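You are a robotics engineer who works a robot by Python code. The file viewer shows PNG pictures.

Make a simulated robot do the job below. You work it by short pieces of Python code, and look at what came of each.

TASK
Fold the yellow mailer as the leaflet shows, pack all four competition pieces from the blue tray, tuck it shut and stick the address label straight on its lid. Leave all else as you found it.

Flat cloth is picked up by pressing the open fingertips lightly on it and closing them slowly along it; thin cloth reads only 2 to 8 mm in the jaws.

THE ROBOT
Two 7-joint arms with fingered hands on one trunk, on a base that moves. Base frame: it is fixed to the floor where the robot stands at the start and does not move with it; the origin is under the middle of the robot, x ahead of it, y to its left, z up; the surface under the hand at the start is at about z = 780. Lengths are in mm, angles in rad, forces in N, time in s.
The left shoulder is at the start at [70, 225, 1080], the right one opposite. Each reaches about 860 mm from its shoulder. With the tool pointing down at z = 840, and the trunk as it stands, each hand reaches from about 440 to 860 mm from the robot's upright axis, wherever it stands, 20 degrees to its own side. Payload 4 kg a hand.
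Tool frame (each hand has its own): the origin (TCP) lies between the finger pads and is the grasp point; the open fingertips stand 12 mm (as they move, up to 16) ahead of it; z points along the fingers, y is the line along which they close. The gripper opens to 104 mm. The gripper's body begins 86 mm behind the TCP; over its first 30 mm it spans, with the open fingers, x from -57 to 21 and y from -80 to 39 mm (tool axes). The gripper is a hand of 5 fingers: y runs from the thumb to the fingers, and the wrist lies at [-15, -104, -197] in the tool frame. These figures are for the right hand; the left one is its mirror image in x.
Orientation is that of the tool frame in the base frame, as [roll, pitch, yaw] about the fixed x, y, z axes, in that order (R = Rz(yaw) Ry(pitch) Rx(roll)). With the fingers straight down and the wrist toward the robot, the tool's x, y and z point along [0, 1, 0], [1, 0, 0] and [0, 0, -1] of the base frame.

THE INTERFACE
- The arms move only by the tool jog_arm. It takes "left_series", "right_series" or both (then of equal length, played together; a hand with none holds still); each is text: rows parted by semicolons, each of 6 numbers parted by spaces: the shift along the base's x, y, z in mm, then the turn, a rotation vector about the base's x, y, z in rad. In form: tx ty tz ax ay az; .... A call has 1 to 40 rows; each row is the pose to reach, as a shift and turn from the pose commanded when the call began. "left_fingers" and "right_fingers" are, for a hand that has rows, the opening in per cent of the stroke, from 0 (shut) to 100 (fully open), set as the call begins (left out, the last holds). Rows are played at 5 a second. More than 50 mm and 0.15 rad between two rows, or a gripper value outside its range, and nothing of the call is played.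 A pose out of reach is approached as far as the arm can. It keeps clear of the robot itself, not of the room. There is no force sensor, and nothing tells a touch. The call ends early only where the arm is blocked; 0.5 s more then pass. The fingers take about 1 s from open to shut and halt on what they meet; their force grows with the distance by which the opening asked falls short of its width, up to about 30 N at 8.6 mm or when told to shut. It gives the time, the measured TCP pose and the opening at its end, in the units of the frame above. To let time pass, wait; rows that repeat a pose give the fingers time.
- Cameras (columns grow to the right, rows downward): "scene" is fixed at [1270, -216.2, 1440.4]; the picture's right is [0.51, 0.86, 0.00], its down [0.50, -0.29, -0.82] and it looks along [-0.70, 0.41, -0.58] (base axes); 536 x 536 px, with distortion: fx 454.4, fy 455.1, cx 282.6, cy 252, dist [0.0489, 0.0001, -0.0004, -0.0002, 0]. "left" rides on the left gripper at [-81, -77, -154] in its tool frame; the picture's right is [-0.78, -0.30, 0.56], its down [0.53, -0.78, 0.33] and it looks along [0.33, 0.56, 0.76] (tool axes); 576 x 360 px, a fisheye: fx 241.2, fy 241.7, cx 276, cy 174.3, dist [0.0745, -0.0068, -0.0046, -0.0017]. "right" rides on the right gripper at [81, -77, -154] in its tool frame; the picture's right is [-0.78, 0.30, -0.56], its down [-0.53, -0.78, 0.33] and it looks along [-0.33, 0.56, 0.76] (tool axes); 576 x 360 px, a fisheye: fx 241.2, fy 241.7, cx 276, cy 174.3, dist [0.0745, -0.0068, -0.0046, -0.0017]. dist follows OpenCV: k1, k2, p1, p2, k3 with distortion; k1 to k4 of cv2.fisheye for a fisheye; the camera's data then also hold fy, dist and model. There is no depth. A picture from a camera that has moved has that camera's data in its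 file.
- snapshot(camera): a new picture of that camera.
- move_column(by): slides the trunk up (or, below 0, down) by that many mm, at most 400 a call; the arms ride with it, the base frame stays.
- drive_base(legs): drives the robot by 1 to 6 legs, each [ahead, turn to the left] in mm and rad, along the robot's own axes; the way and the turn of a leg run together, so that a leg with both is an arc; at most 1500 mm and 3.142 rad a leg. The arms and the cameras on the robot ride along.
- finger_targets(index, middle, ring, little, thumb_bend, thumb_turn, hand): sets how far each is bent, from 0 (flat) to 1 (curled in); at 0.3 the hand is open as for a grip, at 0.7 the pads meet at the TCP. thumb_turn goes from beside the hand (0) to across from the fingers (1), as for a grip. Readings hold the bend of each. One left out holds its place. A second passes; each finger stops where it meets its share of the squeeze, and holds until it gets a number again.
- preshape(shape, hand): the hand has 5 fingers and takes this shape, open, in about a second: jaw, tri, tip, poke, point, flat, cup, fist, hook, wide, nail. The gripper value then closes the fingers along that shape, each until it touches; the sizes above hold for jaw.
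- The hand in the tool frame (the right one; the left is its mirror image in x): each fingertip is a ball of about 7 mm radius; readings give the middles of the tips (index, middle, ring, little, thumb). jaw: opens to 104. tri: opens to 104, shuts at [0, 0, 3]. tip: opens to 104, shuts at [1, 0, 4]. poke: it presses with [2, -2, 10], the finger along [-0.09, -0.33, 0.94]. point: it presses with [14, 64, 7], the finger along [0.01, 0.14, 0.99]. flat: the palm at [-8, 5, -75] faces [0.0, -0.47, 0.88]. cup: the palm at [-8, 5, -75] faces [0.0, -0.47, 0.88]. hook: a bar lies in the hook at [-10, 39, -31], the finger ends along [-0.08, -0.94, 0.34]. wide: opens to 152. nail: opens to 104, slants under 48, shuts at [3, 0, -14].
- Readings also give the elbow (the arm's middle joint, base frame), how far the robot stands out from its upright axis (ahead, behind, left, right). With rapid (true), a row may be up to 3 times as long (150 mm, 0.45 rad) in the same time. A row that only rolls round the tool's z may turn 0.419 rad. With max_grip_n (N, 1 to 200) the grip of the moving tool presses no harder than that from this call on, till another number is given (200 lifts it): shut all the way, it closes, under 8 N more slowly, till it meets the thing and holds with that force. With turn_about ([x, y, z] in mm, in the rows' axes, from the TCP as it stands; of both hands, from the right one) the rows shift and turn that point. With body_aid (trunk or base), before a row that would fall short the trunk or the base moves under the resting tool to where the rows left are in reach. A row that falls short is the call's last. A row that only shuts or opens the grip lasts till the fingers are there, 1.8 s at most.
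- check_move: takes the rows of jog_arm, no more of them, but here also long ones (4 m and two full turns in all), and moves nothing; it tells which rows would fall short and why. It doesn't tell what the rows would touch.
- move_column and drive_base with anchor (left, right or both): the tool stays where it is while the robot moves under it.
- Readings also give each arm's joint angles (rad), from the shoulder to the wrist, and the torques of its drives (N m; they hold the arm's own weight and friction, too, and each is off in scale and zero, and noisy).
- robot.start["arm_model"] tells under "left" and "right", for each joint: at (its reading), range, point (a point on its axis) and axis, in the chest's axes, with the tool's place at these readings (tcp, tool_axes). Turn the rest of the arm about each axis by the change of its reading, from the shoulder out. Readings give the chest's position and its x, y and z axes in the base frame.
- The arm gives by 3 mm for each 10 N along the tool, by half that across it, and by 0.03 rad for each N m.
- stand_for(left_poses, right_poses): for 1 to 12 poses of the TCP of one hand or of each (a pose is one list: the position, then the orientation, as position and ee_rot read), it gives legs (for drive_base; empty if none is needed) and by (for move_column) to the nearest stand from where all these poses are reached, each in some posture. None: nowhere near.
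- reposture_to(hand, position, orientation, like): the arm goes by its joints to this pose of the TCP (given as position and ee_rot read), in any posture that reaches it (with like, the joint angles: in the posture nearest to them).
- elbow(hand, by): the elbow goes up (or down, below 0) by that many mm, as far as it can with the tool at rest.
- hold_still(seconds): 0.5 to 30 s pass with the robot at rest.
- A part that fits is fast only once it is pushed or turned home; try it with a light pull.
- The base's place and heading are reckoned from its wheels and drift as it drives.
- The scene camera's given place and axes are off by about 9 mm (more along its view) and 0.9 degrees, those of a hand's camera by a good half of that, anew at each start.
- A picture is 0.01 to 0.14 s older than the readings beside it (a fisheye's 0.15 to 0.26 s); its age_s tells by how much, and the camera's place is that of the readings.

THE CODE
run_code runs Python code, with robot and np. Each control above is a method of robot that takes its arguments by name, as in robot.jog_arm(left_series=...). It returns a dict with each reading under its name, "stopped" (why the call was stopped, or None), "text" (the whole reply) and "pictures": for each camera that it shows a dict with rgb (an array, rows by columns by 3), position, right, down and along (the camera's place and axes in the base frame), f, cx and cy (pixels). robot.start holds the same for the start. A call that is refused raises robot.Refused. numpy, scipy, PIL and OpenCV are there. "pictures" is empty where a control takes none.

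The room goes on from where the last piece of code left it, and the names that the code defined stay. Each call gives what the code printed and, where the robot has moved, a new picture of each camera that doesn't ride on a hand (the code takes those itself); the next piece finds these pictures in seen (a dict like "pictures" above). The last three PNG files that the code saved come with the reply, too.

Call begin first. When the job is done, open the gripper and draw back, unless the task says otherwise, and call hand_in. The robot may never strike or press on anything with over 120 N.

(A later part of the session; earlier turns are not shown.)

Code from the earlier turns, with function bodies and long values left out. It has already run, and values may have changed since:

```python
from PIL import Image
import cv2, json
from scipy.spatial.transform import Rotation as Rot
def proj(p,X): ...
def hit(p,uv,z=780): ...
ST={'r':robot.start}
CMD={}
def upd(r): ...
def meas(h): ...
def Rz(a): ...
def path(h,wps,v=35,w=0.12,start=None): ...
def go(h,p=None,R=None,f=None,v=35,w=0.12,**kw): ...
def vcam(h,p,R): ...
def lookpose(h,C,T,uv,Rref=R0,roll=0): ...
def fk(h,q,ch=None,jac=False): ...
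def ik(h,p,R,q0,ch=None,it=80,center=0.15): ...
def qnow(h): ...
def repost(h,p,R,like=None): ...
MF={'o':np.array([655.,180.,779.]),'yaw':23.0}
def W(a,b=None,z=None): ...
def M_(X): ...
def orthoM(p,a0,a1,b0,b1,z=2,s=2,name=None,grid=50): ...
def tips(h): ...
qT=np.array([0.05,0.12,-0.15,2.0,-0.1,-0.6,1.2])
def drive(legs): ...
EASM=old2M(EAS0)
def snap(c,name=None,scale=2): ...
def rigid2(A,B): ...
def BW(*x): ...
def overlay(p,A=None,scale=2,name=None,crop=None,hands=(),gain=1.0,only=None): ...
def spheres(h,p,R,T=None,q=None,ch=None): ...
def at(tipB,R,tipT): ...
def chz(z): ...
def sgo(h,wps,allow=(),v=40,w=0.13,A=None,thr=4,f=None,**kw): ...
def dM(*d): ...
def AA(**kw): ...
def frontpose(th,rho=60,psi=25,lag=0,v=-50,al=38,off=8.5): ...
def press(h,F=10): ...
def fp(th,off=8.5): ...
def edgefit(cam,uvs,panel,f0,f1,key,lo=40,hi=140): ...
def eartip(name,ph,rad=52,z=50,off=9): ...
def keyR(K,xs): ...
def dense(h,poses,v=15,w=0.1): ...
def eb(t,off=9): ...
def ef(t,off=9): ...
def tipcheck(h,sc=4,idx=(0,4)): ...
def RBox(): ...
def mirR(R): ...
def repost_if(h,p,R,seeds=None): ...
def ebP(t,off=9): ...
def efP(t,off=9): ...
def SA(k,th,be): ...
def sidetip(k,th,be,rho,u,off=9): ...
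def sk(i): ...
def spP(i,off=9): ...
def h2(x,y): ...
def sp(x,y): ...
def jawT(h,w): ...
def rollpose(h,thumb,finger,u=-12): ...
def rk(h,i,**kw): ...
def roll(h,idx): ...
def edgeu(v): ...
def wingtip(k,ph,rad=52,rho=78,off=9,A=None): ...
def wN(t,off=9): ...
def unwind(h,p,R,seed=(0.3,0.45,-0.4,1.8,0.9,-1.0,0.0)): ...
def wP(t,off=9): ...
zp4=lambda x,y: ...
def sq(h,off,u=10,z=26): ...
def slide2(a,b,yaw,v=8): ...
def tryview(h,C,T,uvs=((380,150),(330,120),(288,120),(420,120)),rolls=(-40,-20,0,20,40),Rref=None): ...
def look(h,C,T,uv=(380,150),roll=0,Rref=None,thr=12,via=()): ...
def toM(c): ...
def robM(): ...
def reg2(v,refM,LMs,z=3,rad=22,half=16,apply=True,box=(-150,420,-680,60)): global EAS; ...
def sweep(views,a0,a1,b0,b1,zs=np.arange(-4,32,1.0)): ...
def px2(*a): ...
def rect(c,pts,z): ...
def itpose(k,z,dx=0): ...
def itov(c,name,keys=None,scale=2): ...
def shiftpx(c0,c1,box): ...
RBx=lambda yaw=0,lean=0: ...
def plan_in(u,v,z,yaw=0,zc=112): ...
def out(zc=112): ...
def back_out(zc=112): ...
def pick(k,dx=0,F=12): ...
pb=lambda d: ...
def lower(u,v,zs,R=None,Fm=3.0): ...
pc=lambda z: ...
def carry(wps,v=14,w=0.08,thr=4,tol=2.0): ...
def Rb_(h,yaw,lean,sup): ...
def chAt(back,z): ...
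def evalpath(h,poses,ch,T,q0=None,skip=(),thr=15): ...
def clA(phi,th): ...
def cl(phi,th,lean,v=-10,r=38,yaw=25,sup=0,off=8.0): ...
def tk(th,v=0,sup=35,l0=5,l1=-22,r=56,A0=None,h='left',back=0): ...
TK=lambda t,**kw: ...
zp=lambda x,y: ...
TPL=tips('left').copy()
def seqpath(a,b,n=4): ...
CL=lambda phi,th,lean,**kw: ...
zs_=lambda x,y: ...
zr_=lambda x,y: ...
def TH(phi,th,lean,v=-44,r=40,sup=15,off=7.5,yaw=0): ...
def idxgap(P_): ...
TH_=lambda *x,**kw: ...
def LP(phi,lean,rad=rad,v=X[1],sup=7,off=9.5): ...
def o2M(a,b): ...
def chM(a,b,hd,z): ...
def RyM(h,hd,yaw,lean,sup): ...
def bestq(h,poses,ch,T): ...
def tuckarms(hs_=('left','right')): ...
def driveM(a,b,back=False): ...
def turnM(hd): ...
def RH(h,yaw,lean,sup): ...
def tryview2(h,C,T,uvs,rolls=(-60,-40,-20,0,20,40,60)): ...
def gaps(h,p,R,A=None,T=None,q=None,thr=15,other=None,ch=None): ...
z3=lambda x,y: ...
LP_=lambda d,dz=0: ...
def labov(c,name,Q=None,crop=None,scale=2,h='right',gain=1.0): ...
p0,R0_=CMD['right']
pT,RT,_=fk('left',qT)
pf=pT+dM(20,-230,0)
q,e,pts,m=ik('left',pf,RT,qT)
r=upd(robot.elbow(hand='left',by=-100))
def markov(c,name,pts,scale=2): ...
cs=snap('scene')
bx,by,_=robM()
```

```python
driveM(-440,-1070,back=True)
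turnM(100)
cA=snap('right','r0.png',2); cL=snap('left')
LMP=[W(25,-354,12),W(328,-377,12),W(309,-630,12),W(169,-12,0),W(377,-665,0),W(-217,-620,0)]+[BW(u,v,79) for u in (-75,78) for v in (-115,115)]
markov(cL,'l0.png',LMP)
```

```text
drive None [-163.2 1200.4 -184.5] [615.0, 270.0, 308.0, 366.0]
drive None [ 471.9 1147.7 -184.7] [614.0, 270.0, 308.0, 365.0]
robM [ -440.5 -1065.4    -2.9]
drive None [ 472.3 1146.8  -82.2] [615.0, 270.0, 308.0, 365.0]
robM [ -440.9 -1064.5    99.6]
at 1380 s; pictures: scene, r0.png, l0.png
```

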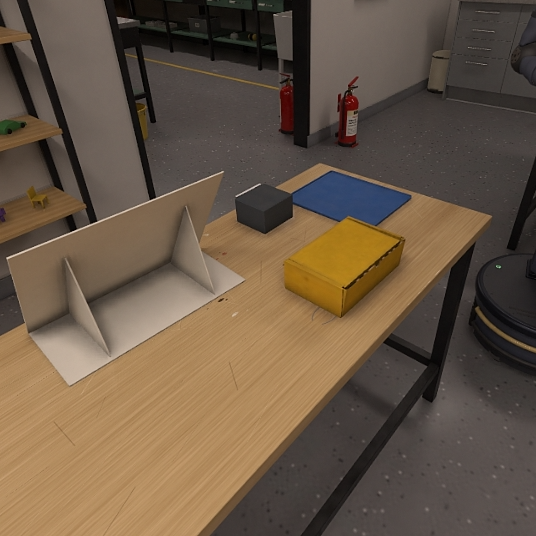

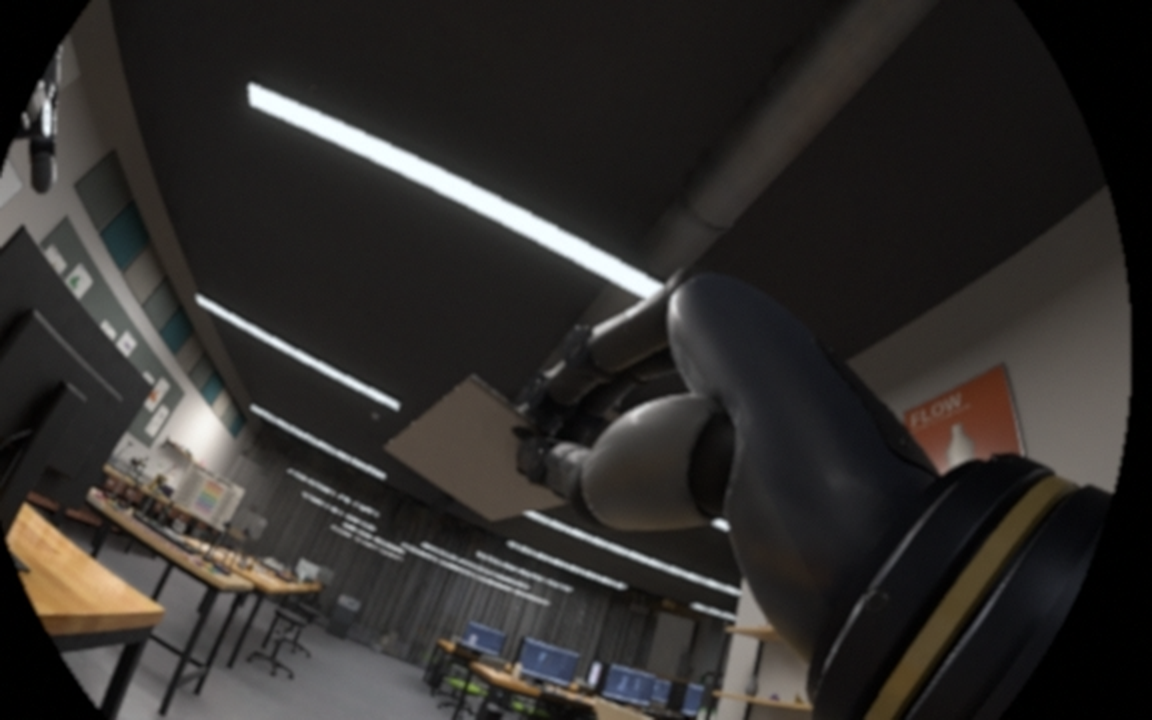

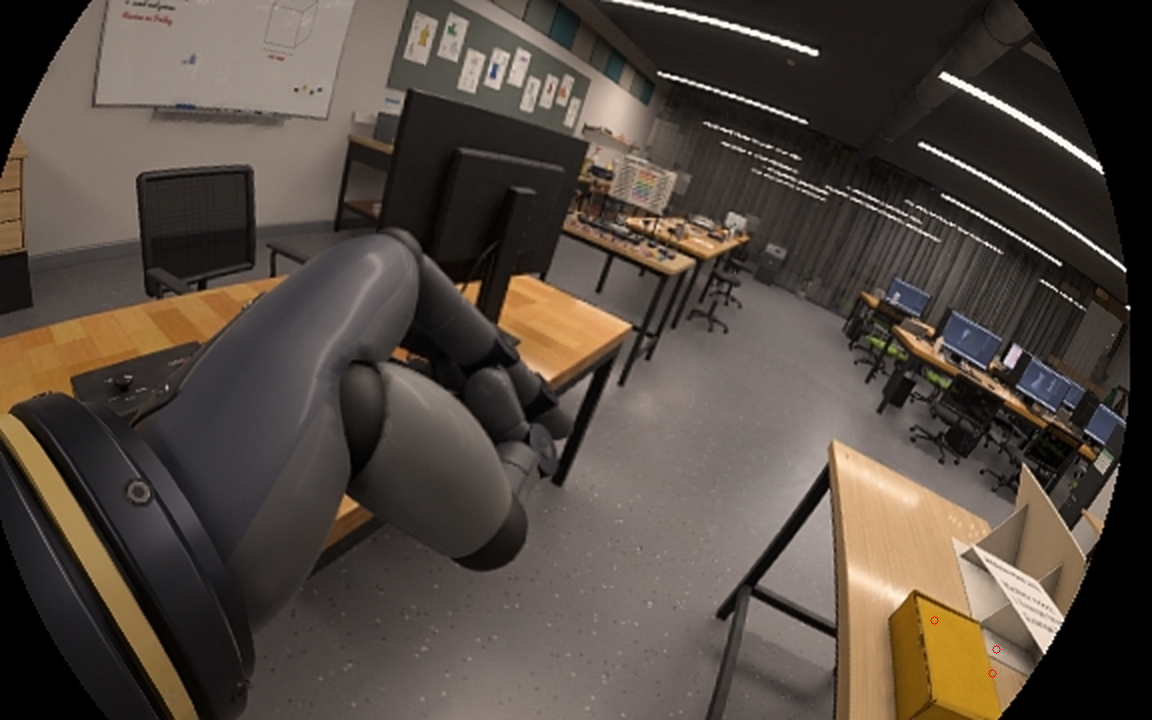

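```python
pT,RT=CMD['left']; PTL=(pT.copy(),RT.copy())
cL0=cL
print(M_(pT),M_(CMD['right'][0]),M_(cL['position']))
for yaw,tilt in ((-25,0),(-30,15),(-35,20)):
    R=Rz(yaw)@Rot.from_rotvec(np.radians(tilt)*(Rz(MF['yaw']+100)@[0,1,0])).as_matrix()@RT
    wr=pT+RT@np.array([15,-104,-197.]); p=wr-R@np.array([15,-104,-197.])+dM(-50,0,0)
    c=vcam('left',p,R); q,e,pts,m=ik('left',p,R,qnow('left'))
    print(yaw,tilt,M_(p).round(),q.round(2),round(e,1),round(m,2),(proj(c,np.array(LMP))*2).round().tolist())
```

```text
[-691.95 -498.89  405.3 ] [-410.9  -524.88  407.1 ] [-656.9  -647.61  502.39]
-25 0 [-651. -527.  405.] [ 0.14  0.59 -0.38  1.97  0.53 -0.38  1.08] 0.0 0.55 [[878.0, 642.0], [977.0, 641.0], [1034.0, 748.0], [843.0, 515.0], [1051.0, 757.0], [820.0, 835.0], [827.0, 571.0], [781.0, 479.0], [892.0, 580.0], [841.0, 494.0]]
-30 15 [-640. -552.  351.] [ 0.16  0.64 -0.43  1.97  0.69 -0.61  0.99] 0.0 0.55 [[892.0, 501.0], [988.0, 507.0], [1042.0, 622.0], [858.0, 375.0], [1057.0, 634.0], [838.0, 692.0], [843.0, 428.0], [796.0, 337.0], [907.0, 440.0], [856.0, 353.0]]
-35 20 [-629. -571.  334.] [ 0.19  0.69 -0.49  1.97  0.8  -0.66  0.92] 0.0 0.55 [[879.0, 431.0], [975.0, 436.0], [1033.0, 549.0], [840.0, 308.0], [1049.0, 561.0], [835.0, 620.0], [827.0, 361.0], [777.0, 272.0], [892.0, 371.0], [837.0, 286.0]]
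at 1380 s; pictures: none, as the robot has not moved
```

```python
yaw,tilt=-30,15
R=Rz(yaw)@Rot.from_rotvec(np.radians(tilt)*(Rz(MF['yaw']+100)@[0,1,0])).as_matrix()@RT
wr=pT+RT@np.array([15,-104,-197.]); p=wr-R@np.array([15,-104,-197.])+dM(-50,0,0)
sgo('left',[(p,R)],thr=10); upd(robot.hold_still(seconds=0.5))
cL=snap('left'); markov(cL,'l0.png',LMP)
im=orthoM(cL,-300,450,-750,150,z=5,s=1.3,name='o.png')
```

```text
left t 1381.4 pos [1021.8 1011.  1130.5] err [-0.25 -1.14 -0.04] rot err [0.001, -0.006, 0.0] w 0.2 elb [1087.7, 1515.5, 1172.4]
at 1382 s; pictures: scene, l0.png, o.png
```

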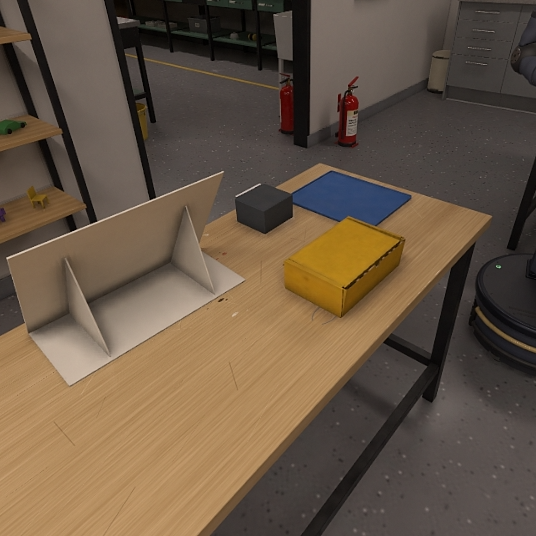

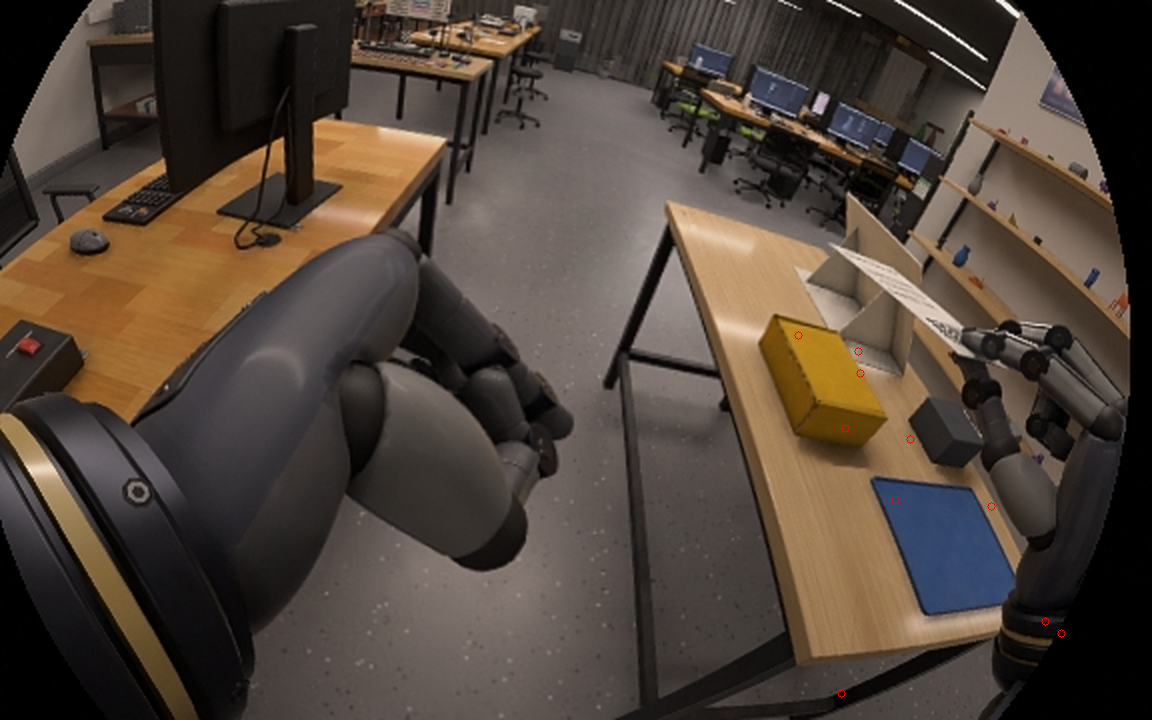

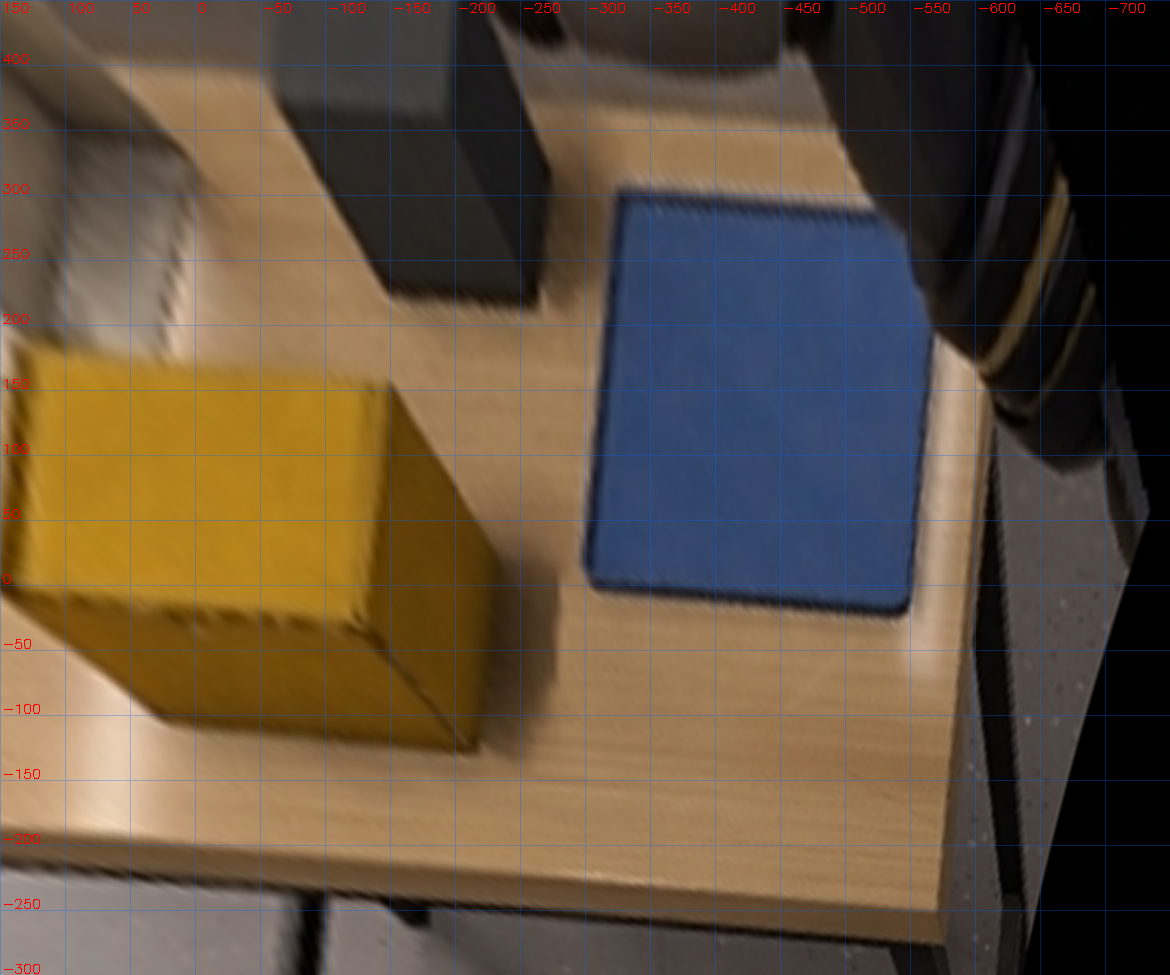

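```python
A_=np.array([(25,-354),(328,-377),(-217,-620),(356,-40),(6,-607)],float)
B_=np.array([(-1,-299),(306,-323),(-250,-572),(335,5),(-22,-551)],float)
th,t,e=rigid2(A_,B_); print(th,t,e.round(1))
MF['o']=W(t[0],t[1],0); MF['yaw']+=th; EAS=W(EASM)
print(robM())
# desk edge from this picture
for uv in [(446,140),(385,222),(415,182)]:
    print([M_(hit(cL,px2(*uv),779.3+dz))[0].round() for dz in (0,-30)])
for uv in [(668,202),(797,657)]:
    print(M_(hit(cL,px2(*uv),779.3))[0].round())
sgo('left',[PTL],thr=10)
r=upd(robot.elbow(hand='left',by=-100)); print(r['stopped'],r['left_joint angles'],r['stands out'])
```

```text
-0.5645651644366356 [-22.06  52.56] [2.7 6.  8.3 4.3 3.5]
[ -407.83 -1121.12   100.06]
[array([-827.,  817.,    0.]), array([-838.,  912.,  -30.])]
[array([-862.,  192.,    0.]), array([-875.,  249.,  -30.])]
[array([-846.,  430.,    0.]), array([-859.,  502.,  -30.])]
[-112.  661.    0.]
[-240. -621.    0.]
left t 1383.4 pos [1087.5  978.6 1184.9] err [-2.1 -1.9  0.3] rot err [0.004, 0.0, -0.004] w 0.2 elb [945.7, 1469.4, 1107.6]
None [0.052, 0.164, -0.182, 1.991, -0.14, -0.595, 1.283] [616.0, 270.0, 334.0, 366.0]
at 1384 s; pictures: scene
```

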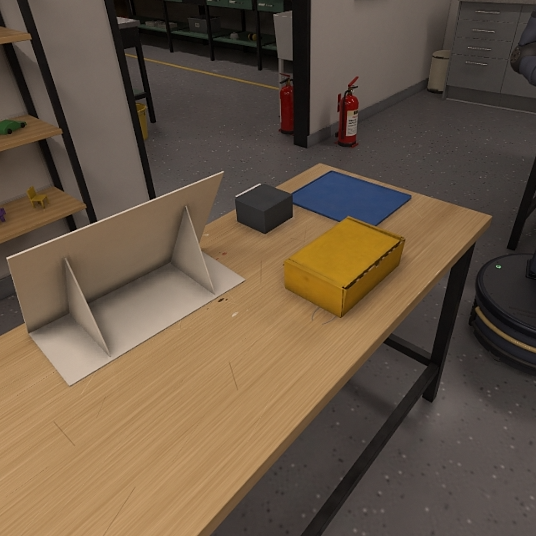

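```python
TRL=tips('right').copy()
pRp=lambda lean,z=102,u=-44:(BW(u,-20,z),Rb_('right',0,lean,0))
for lean in (85,80,75,70):
    print(lean,gaps('right',*pRp(lean,98),None,TRL,None,25))
for (a,b,hd) in [(-560,-100,-4),(-560,0,-4),(-590,-50,-4),(-560,50,-4),(-560,-200,-4)]:
  for z in (1150,1220,1290):
    ch=chM(a,b,hd,z)
    Rp=[pRp(80,160),pRp(80,102),pRp(80,98,-80)]
    r=evalpath('right',Rp,ch,TRL,q0=qnow('right'),thr=20)
    Rl_=Rb_('left',50,30,0)
    Lp=[at((45,-20,130),Rl_,TPL[0]),at((45,-20,90),Rl_,TPL[0])]
    l=bestq('left',Lp,ch,TPL)
    print((a,b,z),'R',r[:3],r[3][1].round(2),M_(fk('right',r[3][1],ch)[2][3]).round(),'L',l[:2],l[3][1].round(2))
```

```text
85 {'front': ('t0', -1.0), 'lid': ('t1', 2.2), 'tuck': ('t1', 2.2), 'table': ('wrist', 11.4)}
80 {'front': ('t0', 2.5), 'lid': ('t1', 4.7), 'tuck': ('t1', 4.7)}
75 {'front': ('t0', 6.2), 'lid': ('t1', 6.5), 'tuck': ('t1', 7.2)}
70 {'front': ('t0', 10.0), 'lid': ('t2', 6.4), 'tuck': ('t1', 9.7)}
(-560, -100, 1150) R (np.float64(0.0), np.float64(0.43), {'front': ('t0', 5.5), 'lid': ('t2', 8.3), 'tuck': ('t2', 8.3)}) [-0.07  0.13 -0.72  1.75  1.01  0.84 -1.16] [-517. -358.   41.] L (np.float64(0.0), np.float64(0.78)) [ 1.05  0.57 -1.37  1.68  0.69 -0.4   0.49]
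(-560, -100, 1220) R (np.float64(0.0), np.float64(0.48), {'front': ('t0', 5.5), 'lid': ('t2', 8.3), 'tuck': ('t2', 8.3)}) [-0.04  0.12 -0.76  1.49  0.89  0.99 -0.95] [-506. -356.  111.] L (np.float64(0.0), np.float64(0.89)) [ 0.97  0.52 -1.43  1.54  0.53 -0.26  0.57]
(-560, -100, 1290) R (np.float64(0.0), np.float64(0.47), {'front': ('t0', 5.5), 'lid': ('t2', 8.3), 'tuck': ('t2', 8.3)}) [ 0.03  0.07 -0.79  1.17  0.82  1.17 -0.76] [-484. -341.  181.] L (np.float64(0.0), np.float64(0.86)) [ 0.94  0.46 -1.56  1.36 -0.17 -0.11  1.27]
(-560, 0, 1150) R (np.float64(0.0), np.float64(0.47), {'front': ('t0', 5.5), 'lid': ('t2', 8.3), 'tuck': ('t2', 8.3)}) [-0.17  0.28 -0.5   1.86  0.97  0.72 -0.96] [-548. -309.   52.] L (np.float64(0.0), np.float64(0.7)) [ 1.16  0.3  -1.5   1.5   0.46 -0.44  0.8 ]
(-560, 0, 1220) R (np.float64(0.0), np.float64(0.66), {'front': ('t0', 5.5), 'lid': ('t2', 8.3), 'tuck': ('t2', 8.3)}) [-0.12  0.29 -0.58  1.6   0.86  0.9  -0.77] [-534. -310.  121.] L (np.float64(0.0), np.float64(0.66)) [ 1.06  0.26 -1.55  1.36  0.25 -0.31  0.93]
(-560, 0, 1290) R (np.float64(0.0), np.float64(0.64), {'front': ('t0', 5.5), 'lid': ('t2', 8.3), 'tuck': ('t2', 8.3)}) [-0.05  0.24 -0.64  1.29  0.78  1.09 -0.61] [-509. -296.  187.] L (np.float64(0.0), np.float64(0.59)) [ 0.94  0.19 -1.55  1.16 -0.04 -0.18  1.12]
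(-590, -50, 1150) R (np.float64(0.0), np.float64(0.48), {'front': ('t0', 5.5), 'lid': ('t2', 8.3), 'tuck': ('t2', 8.3)}) [-0.05  0.18 -0.6   1.74  1.01  0.75 -1.05] [-538. -327.   44.] L (np.float64(0.0), np.float64(0.8)) [ 1.11  0.39 -1.4   1.48  0.74 -0.38  0.46]
(-590, -50, 1220) R (np.float64(0.0), np.float64(0.55), {'front': ('t0', 5.5), 'lid': ('t2', 8.3), 'tuck': ('t2', 8.3)}) [-0.01  0.18 -0.66  1.49  0.89  0.92 -0.85] [-526. -327.  114.] L (np.float64(0.0), np.float64(0.75)) [ 1.04  0.35 -1.48  1.34  0.6  -0.23  0.54]
(-590, -50, 1290) R (np.float64(0.0), np.float64(0.53), {'front': ('t0', 5.5), 'lid': ('t2', 8.3), 'tuck': ('t2', 8.3)}) [ 0.06  0.13 -0.71  1.16  0.81  1.11 -0.67] [-502. -313.  183.] L (np.float64(0.0), np.float64(0.68)) [ 0.96  0.27 -1.53  1.13  0.4  -0.07  0.69]
(-560, 50, 1150) R (np.float64(0.0), np.float64(0.46), {'front': ('t0', 5.5), 'lid': ('t2', 8.3), 'tuck': ('t2', 8.3)}) [-0.2   0.37 -0.41  1.88  0.98  0.7  -0.85] [-557. -288.   63.] L (np.float64(0.0), np.float64(0.55)) [ 1.14  0.15 -1.47  1.37  0.45 -0.46  0.78]
(-560, 50, 1220) R (np.float64(0.0), np.float64(0.68), {'front': ('t0', 5.5), 'lid': ('t2', 8.3), 'tuck': ('t2', 8.3)}) [-0.14  0.38 -0.51  1.62  0.87  0.89 -0.68] [-541. -289.  131.] L (np.float64(0.0), np.float64(0.51)) [ 1.05  0.11 -1.52  1.22  0.27 -0.33  0.89]
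(-560, 50, 1290) R (np.float64(0.0), np.float64(0.73), {'front': ('t0', 5.5), 'lid': ('t2', 8.3), 'tuck': ('t2', 8.3)}) [-0.06  0.32 -0.58  1.31  0.79  1.07 -0.52] [-516. -274.  194.] L (np.float64(0.0), np.float64(0.44)) [ 0.94  0.04 -1.53  1.01  0.   -0.17  1.07]
(-560, -200, 1150) R (np.float64(0.0), np.float64(0.31), {'front': ('t0', 5.5), 'lid': ('t2', 8.3), 'tuck': ('t2', 8.3)}) [ 0.1  -0.01 -0.99  1.54  1.12  1.05 -1.32] [-462. -413.   43.] L (np.float64(0.0), np.float64(0.7)) [ 1.24  0.83 -1.63  1.76  0.86 -0.17  0.46]
(-560, -200, 1220) R (np.float64(0.0), np.float64(0.33), {'front': ('t0', 5.5), 'lid': ('t2', 8.3), 'tuck': ('t2', 8.3)}) [ 0.11 -0.04 -0.99  1.28  1.01  1.18 -1.1 ] [-457. -403.  115.] L (np.float64(0.0), np.float64(0.81)) [ 1.1   0.77 -1.63  1.62  0.5  -0.06  0.71]
(-560, -200, 1290) R (np.float64(0.0), np.float64(0.28), {'front': ('t0', 5.5), 'lid': ('t2', 8.3), 'tuck': ('t2', 8.3)}) [ 0.17 -0.12 -1.02  0.91  0.96  1.34 -0.88] [-438. -378.  191.] L (np.float64(0.0), np.float64(0.96)) [ 0.92  0.69 -1.54  1.44  0.19  0.04  0.89]
at 1384 s; pictures: none, as the robot has not moved
```

```python
print([M_(hit(cL,px2(*uv),779.3-30))[0].round() for uv in [(218,212),(290,228),(342,185),(275,172)]])
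driveM(-570,-720)
turnM(88)
cA=snap('right','r0.png',2); cL=snap('left')
LMP=[W(25,-354,12),W(328,-377,12),W(309,-630,12),W(169,-12,0),W(-112,661,0),W(-217,-620,0)]+[BW(u,v,79) for u in (-75,78) for v in (-115,115)]
markov(cL,'l0.png',LMP)
```

```text
[array([-1263.,   195.,   -30.]), array([-1067.,   163.,   -30.]), array([-1033.,   416.,   -30.]), array([-1236.,   448.,   -30.])]
drive None [ 476.3 1146.9  -70.8] [616.0, 270.0, 334.0, 365.0]
drive None [614.3 738.5 -70.2] [616.0, 270.0, 334.0, 366.0]
robM [-566.6 -719.1  112.2]
drive None [616.7 738.7 -94.2] [616.0, 270.0, 333.0, 366.0]
robM [-569.  -719.4   88.2]
at 1391 s; pictures: scene, r0.png, l0.png
```

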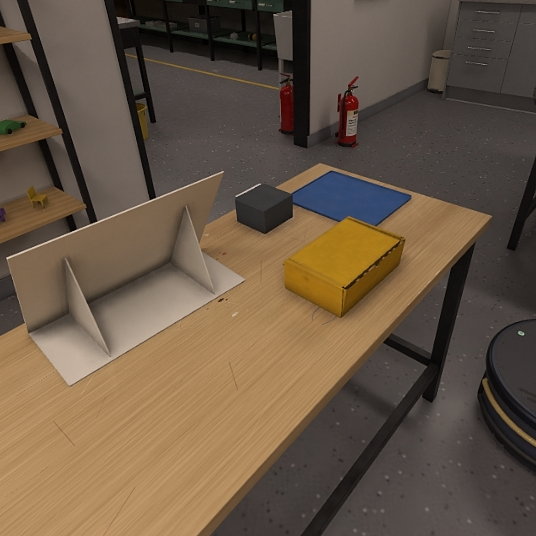

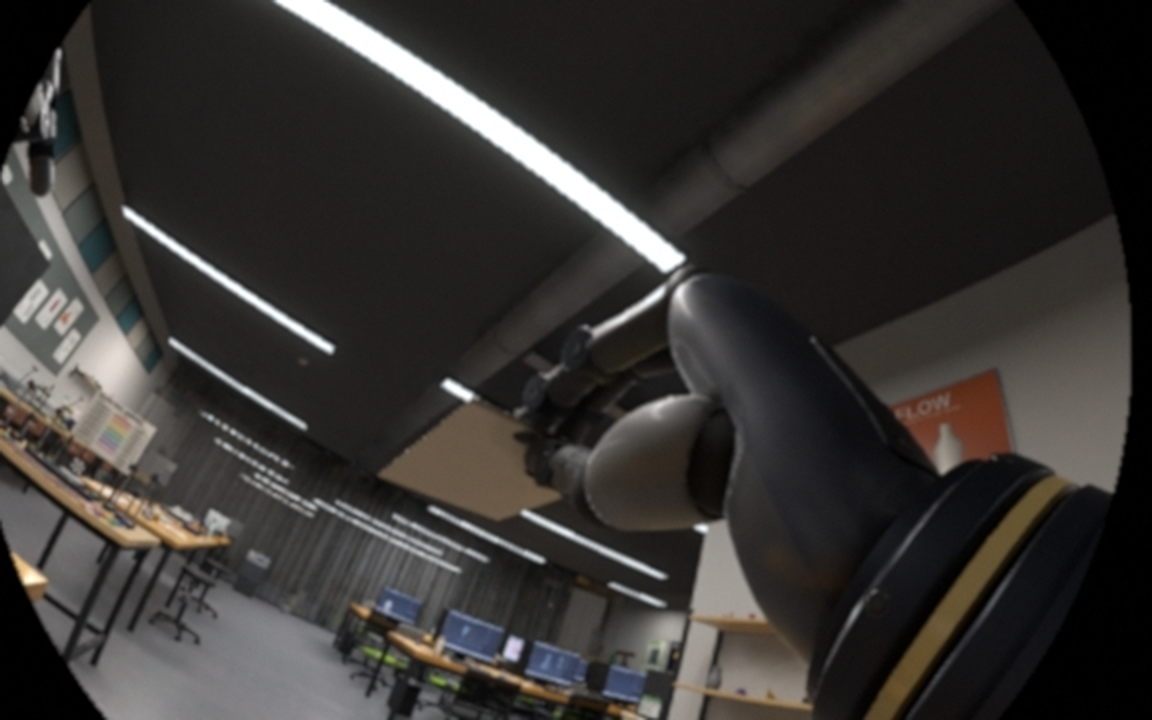

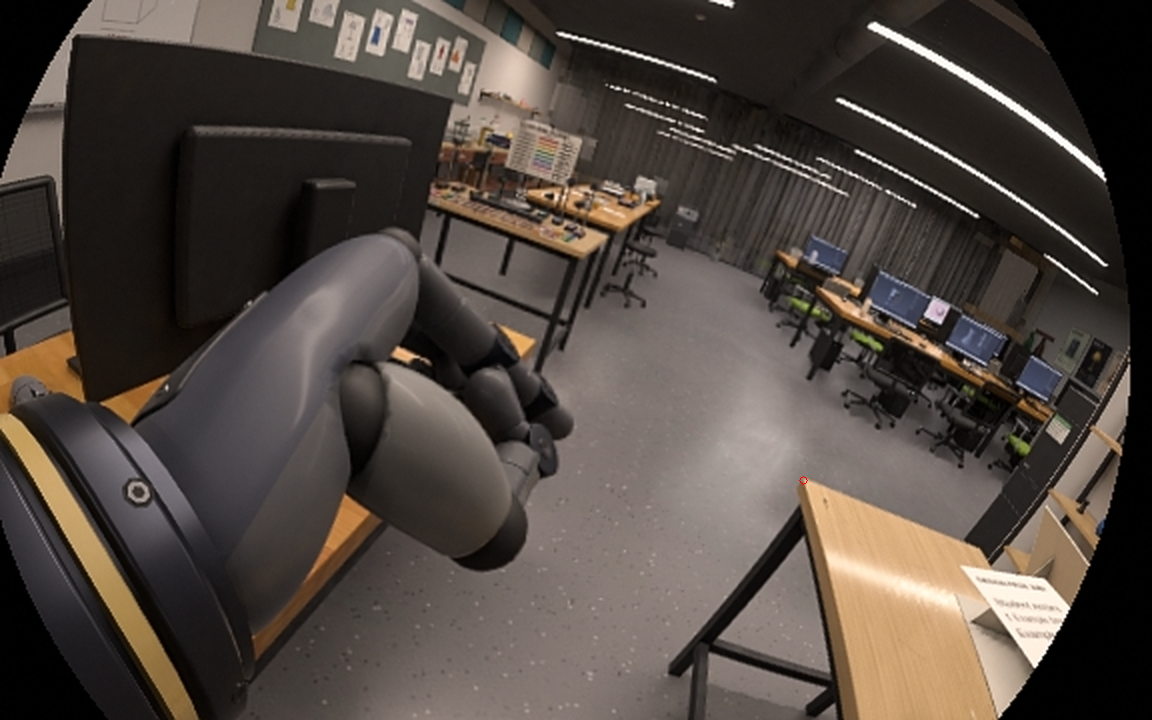

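```python
print(tips('right')[[0,1,4]],ST['r']['right_bend'])
a0,b0,h0=robM()
drive([((-50-b0)/1.02,0)]); print(robM())
turnM(-4)
print(tips('right')[[0,1,4]],ST['r']['right_bend'])
cA=snap('right','r0.png',2); cL=snap('left')
markov(cL,'l0.png',LMP)
```

```text
[[10.1  3.9  2.9]
 [-6.5  6.3  4.4]
 [-1.9 -4.1  2.1]] [0.71, 0.7, 1.0, 1.0, 0.7, 1.0]
drive None [563.5  73.5 -95.6] [617.0, 270.0, 334.0, 365.0]
[-543.38  -52.51   86.76]
drive None [ 558.6   71.8 -186.7] [616.0, 270.0, 334.0, 365.0]
robM [-538.5  -50.7   -4.3]
[[ 9.6  5.9  4.3]
 [-8.4  5.1  3.1]
 [ 0.5 -4.2  3.2]] [0.7, 0.71, 1.0, 1.0, 0.7, 1.0]
at 1399 s; pictures: scene, r0.png, l0.png
```

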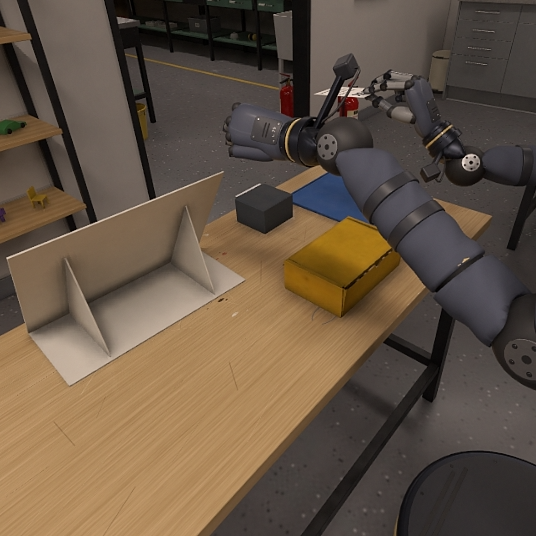

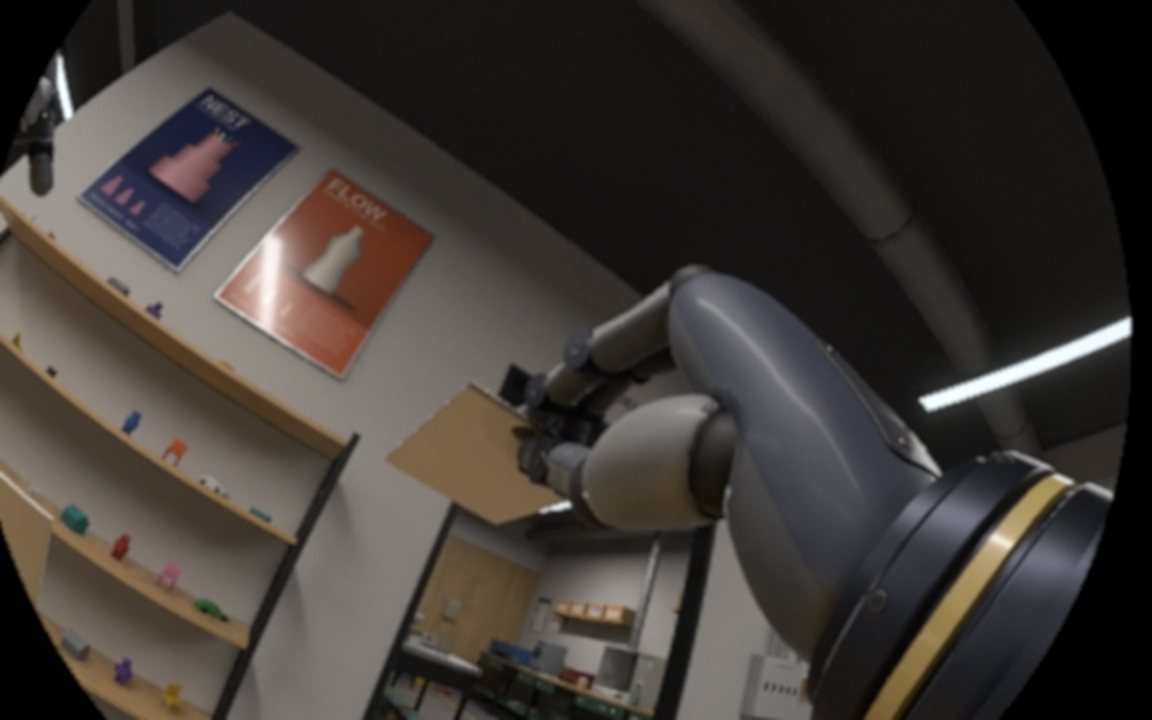

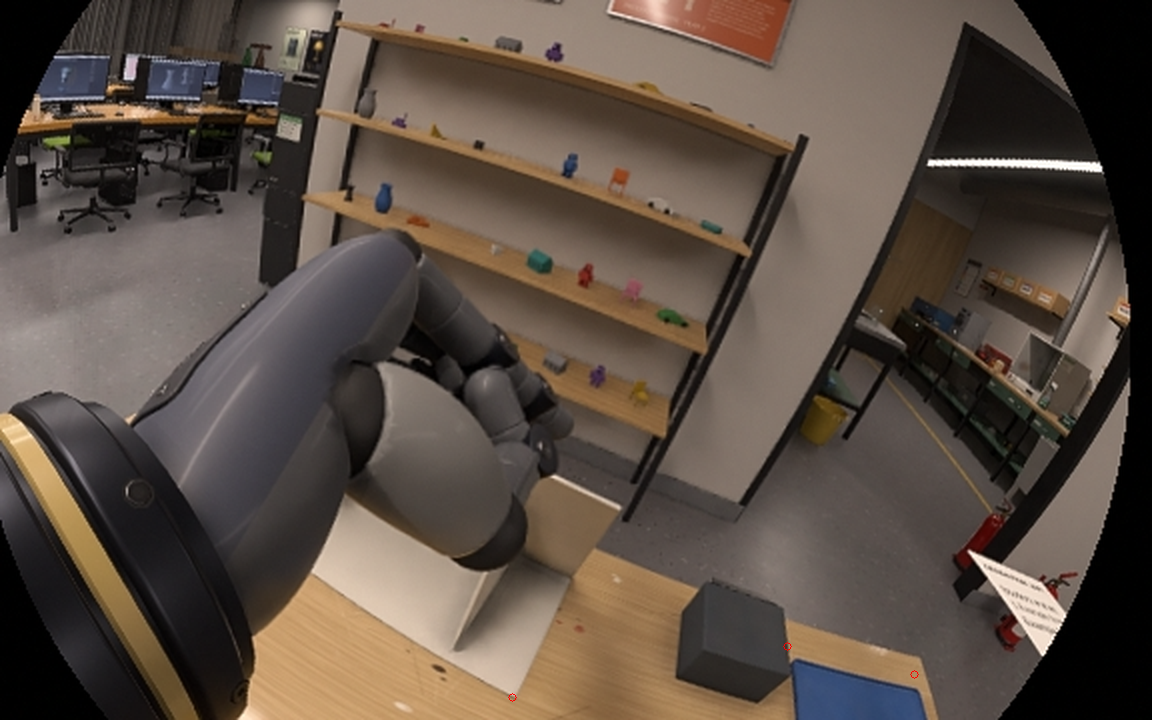

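```python
HD=robM()[2]; print(HD,M_(meas('right')[0]),M_(meas('left')[0]))
def labsph(p=None,R=None):
    if p is None: p,R=meas('right')
    X=np.array([p+R@[x,0,z] for x in np.linspace(-38,38,5) for z in np.linspace(-12,102,7)])
    X2,r2,n2=spheres('right',p,R,None,qnow('right'))
    return np.vstack([X,X2]),np.r_[np.full(len(X),12.),r2],np.r_[np.array(['label']*len(X)),n2]
def mind(S1,S2):
    d=np.linalg.norm(S1[0][:,None]-S2[0][None],axis=2)-S1[1][:,None]-S2[1][None]; i,j=np.unravel_index(d.argmin(),d.shape); return str(S1[2][i]),str(S2[2][j]),round(float(d[i,j]))
def tryL(C,T,uvs=((380,150),(330,120),(288,120),(420,120),(400,220)),rolls=(-60,-40,-20,0,20,40,60),oth=None,n=6):
    out=[]; oth=oth or labsph()
    for uv in uvs:
        for ro in rolls:
            p,R=lookpose('left',W(*C),W(*T),uv,Rref=RH('left',0,0,0),roll=ro)
            q,e,pts,m=ik('left',p,R,qnow('left'))
            if e<1: out.append((round(m,2),uv,ro,M_(p).round(),gaps('left',p,R,None,None,q,30),mind(spheres('left',p,R,None,q),oth),q.round(1)))
    out.sort(key=lambda x:-x[0])
    for o in out[:n]: print(o)
tryL((-60,-40,380),(30,-220,40))
```

```text
-4.280141966391739 [ -21.97 -208.67  406.1 ] [ 71.72  55.41 405.2 ]
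(np.float64(0.91), (400, 220), 20, array([ 55., -68., 239.]), {}, ('cam', 'cam', 94), array([ 0.7,  0.5, -1.1,  1.5,  0.7, -0.6,  0.6]))
(np.float64(0.91), (400, 220), 40, array([ 64., -94., 255.]), {}, ('palm', 'label', 73), array([ 1. ,  0.5, -1.5,  1.4,  1. , -0.3,  0.3]))
(np.float64(0.89), (380, 150), 20, array([ 28., -45., 219.]), {}, ('cam', 'cam', 94), array([ 0.8,  0.5, -1.1,  1.5,  0.8, -0.8,  0.4]))
(np.float64(0.88), (420, 120), 20, array([ 40., -13., 228.]), {}, ('cam', 'cam', 92), array([ 0.7,  0.5, -1. ,  1.5,  0.6, -1. ,  0.5]))
(np.float64(0.88), (420, 120), 40, array([ 68., -36., 248.]), {}, ('cam', 'cam', 89), array([ 0.9,  0.5, -1.2,  1.5,  0.7, -0.9,  0.2]))
(np.float64(0.87), (380, 150), 0, array([  1., -36., 207.]), {}, ('cam', 'label', 95), array([ 0.6,  0.5, -0.9,  1.6,  0.7, -1. ,  0.7]))
at 1399 s; pictures: none, as the robot has not moved
```

```python
def sgoL(wps,oth=None,thr=25,**kw):
    oth=oth or labsph(); w=min((mind(spheres('left',p,R),oth) for p,R in path('left',wps,20,0.1)),key=lambda x:x[2])
    print('min to right',w)
    if w[2]<thr: raise RuntimeError('hand gap')
    return sgo('left',wps,**kw)
p,R=lookpose('left',W(-60,-40,380),W(30,-220,40),(380,150),Rref=RH('left',0,0,0),roll=10)
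sgoL([(p+dM(-10,70,90),R),(p,R)]); upd(robot.hold_still(seconds=0.5))
v1=snap('left'); markov(v1,'l0.png',LMP)
im=orthoM(v1,-200,450,-680,100,z=5,s=1.4,name='o.png')
overlay(v1,name='c.png');
```

```text
min to right ('cam', 'label', 95)
left t 1402.3 pos [629.4 260.5 991.6] err [-0.56  0.93  0.08] rot err [0.006, -0.0, -0.002] w 0.2 elb [998.7, 53.2, 1187.4]
at 1403 s; pictures: scene, l0.png, o.png, c.png
```

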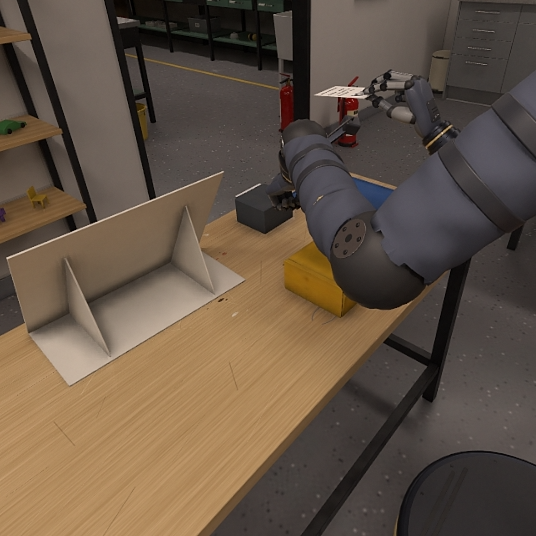

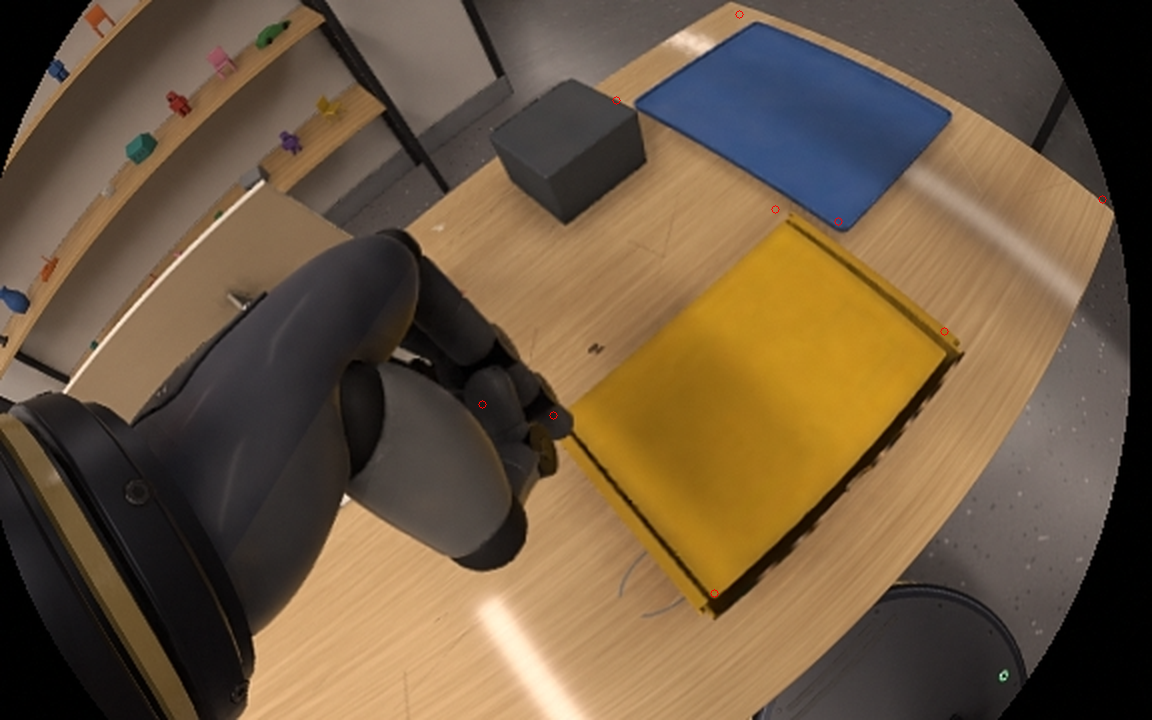

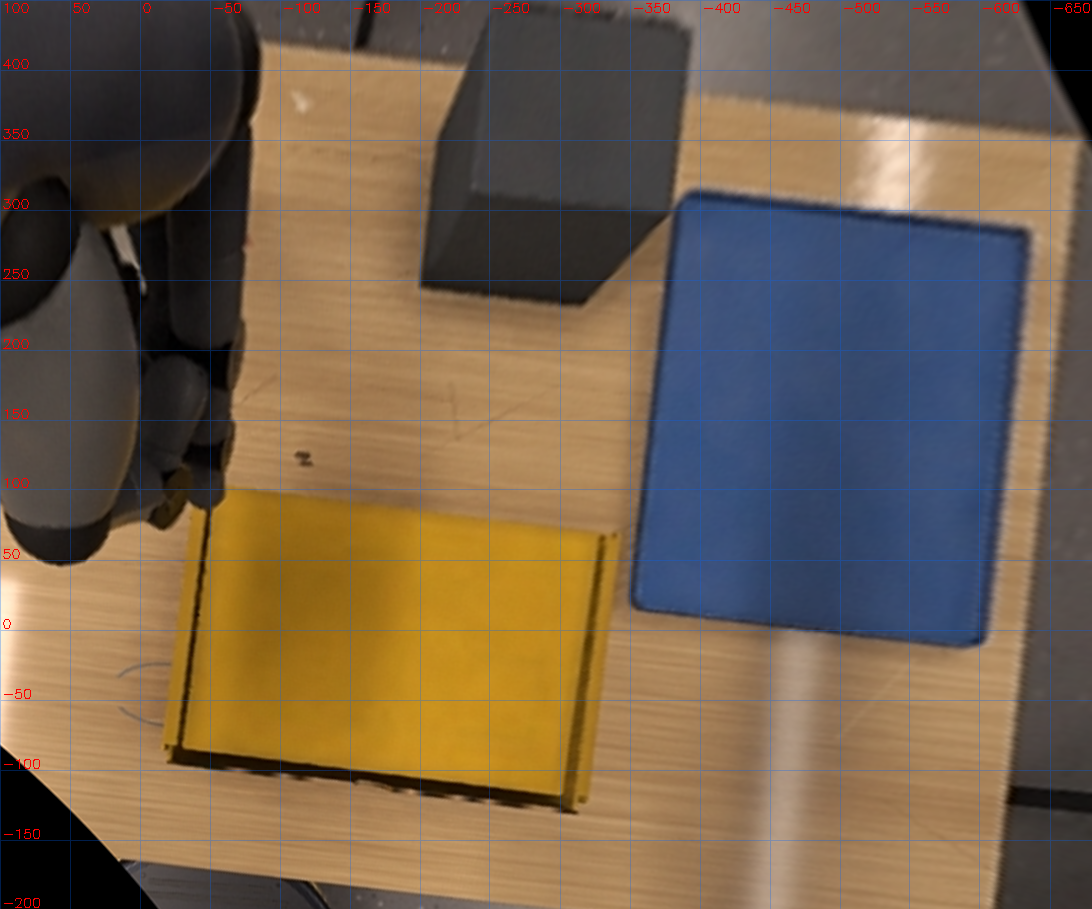

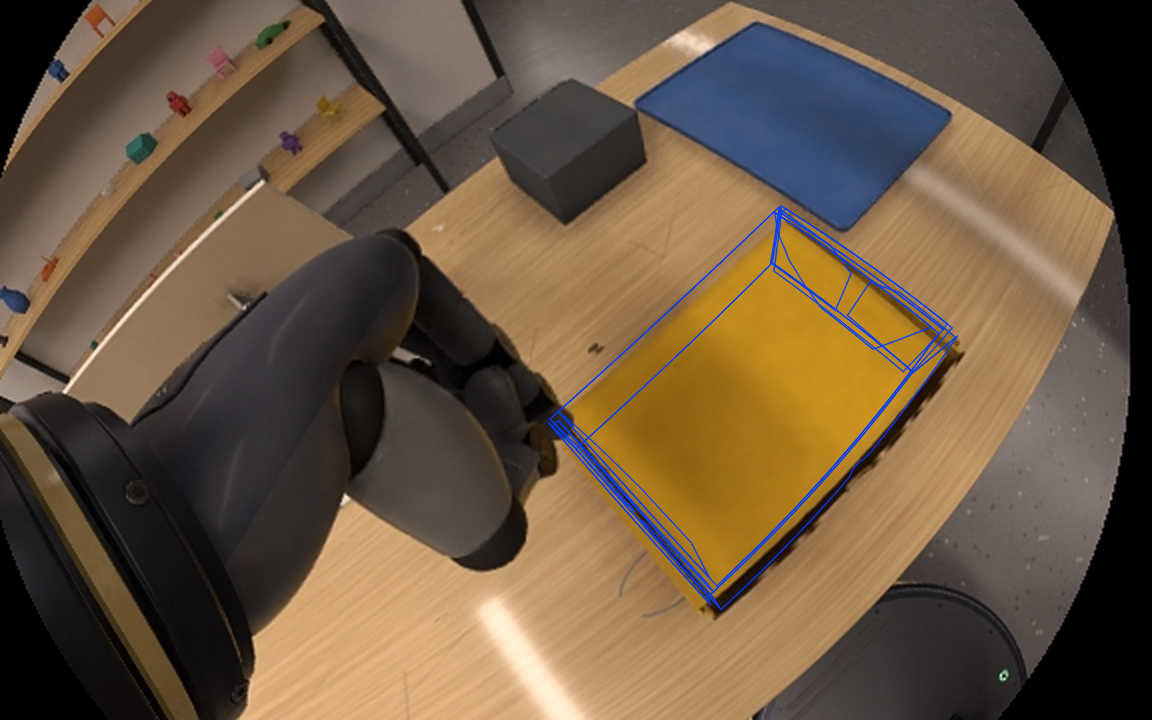

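```python
A_=np.array([(25,-354),(328,-377),(309,-630),(6,-607)],float)
B_=np.array([(16,-349),(316,-383),(288,-637),(-12,-603)],float)
th,t,e=rigid2(A_,B_); print(th,t,e.round(1))
MF['o']=W(t[0],t[1],0); MF['yaw']+=th; EAS=W(EASM); HD=robM()[2]; print(robM())
def orthoB(p,z=80,s=4,name=None,u0=-100,u1=100,v0=-140,v1=140,Q=None,grid=20,gain=1.0):
    Wd=int((v1-v0)*s); H=int((u1-u0)*s)
    vv,uu=np.meshgrid(v1-np.arange(Wd)/s,u1-np.arange(H)/s)
    zz=z(uu.ravel(),vv.ravel()) if callable(z) else np.full(uu.size,float(z))
    uv=proj(p,BW(np.c_[uu.ravel(),vv.ravel(),zz])).astype(np.float32)
    im=np.ascontiguousarray(np.clip(cv2.remap(p['rgb'],uv[:,0].reshape(H,Wd),uv[:,1].reshape(H,Wd),cv2.INTER_CUBIC)*float(gain),0,255).astype(np.uint8))
    raw=im.copy()
    if grid:
        ov=im.copy()
        for x in range(int(np.ceil(u0/grid))*grid,int(u1)+1,grid): cv2.line(ov,(0,int((u1-x)*s)),(Wd,int((u1-x)*s)),(0,100,255),1)
        for y in range(int(np.ceil(v0/grid))*grid,int(v1)+1,grid): cv2.line(ov,(int((v1-y)*s),0),(int((v1-y)*s),H),(0,100,255),1)
        im=cv2.addWeighted(im,0.7,ov,0.3,0)
        for x in range(int(np.ceil(u0/grid))*grid,int(u1)+1,grid): cv2.putText(im,str(x),(2,int((u1-x)*s)-2),0,0.45,(255,0,0),1)
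        for y in range(int(np.ceil(v0/grid))*grid,int(v1)+1,grid): cv2.putText(im,str(y),(int((v1-y)*s)+2,12),0,0.45,(255,0,0),1)
    if Q is not None: cv2.polylines(im,[np.array([[(v1-q[1])*s*8,(u1-q[0])*s*8] for q in Q]).astype(np.int32)],True,(0,160,0),1,cv2.LINE_AA,3)
    if name: Image.fromarray(im).save(name)
    return raw
orthoB(v1,80,4,'o.png');
# second view, more from above and behind
tryL((10,-90,330),(-10,-160,80),n=5)
```

```text
-2.0715815110513236 [2.89 4.72] [1.3 1.4 1.3 1.4]
[-539.09  -74.91   -2.21]
(np.float64(0.66), (380, 150), -20, array([-19., -49., 153.]), {}, ('cam', 'label', 64), array([ 0.7,  0.3, -1. ,  1.2,  0.8, -1.3,  1. ]))
(np.float64(0.66), (330, 120), -40, array([-68., -92., 164.]), {}, ('cam', 'label', 70), array([ 0.6,  0.3, -0.9,  1.3,  1. , -1.4,  1.3]))
(np.float64(0.65), (330, 120), -20, array([-50., -73., 157.]), {}, ('cam', 'label', 66), array([ 0.7,  0.2, -1. ,  1.1,  1. , -1.3,  0.9]))
(np.float64(0.64), (400, 220), -20, array([ 23., -50., 151.]), {}, ('cam', 'label', 63), array([ 0.6,  0.2, -0.9,  1.3,  0.5, -1.2,  1.1]))
(np.float64(0.63), (288, 120), -40, array([ -70., -123.,  168.]), {}, ('cam', 'label', 73), array([ 0.6,  0.2, -0.9,  1.2,  1. , -1.3,  1.2]))
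at 1403 s; pictures: o.png
```

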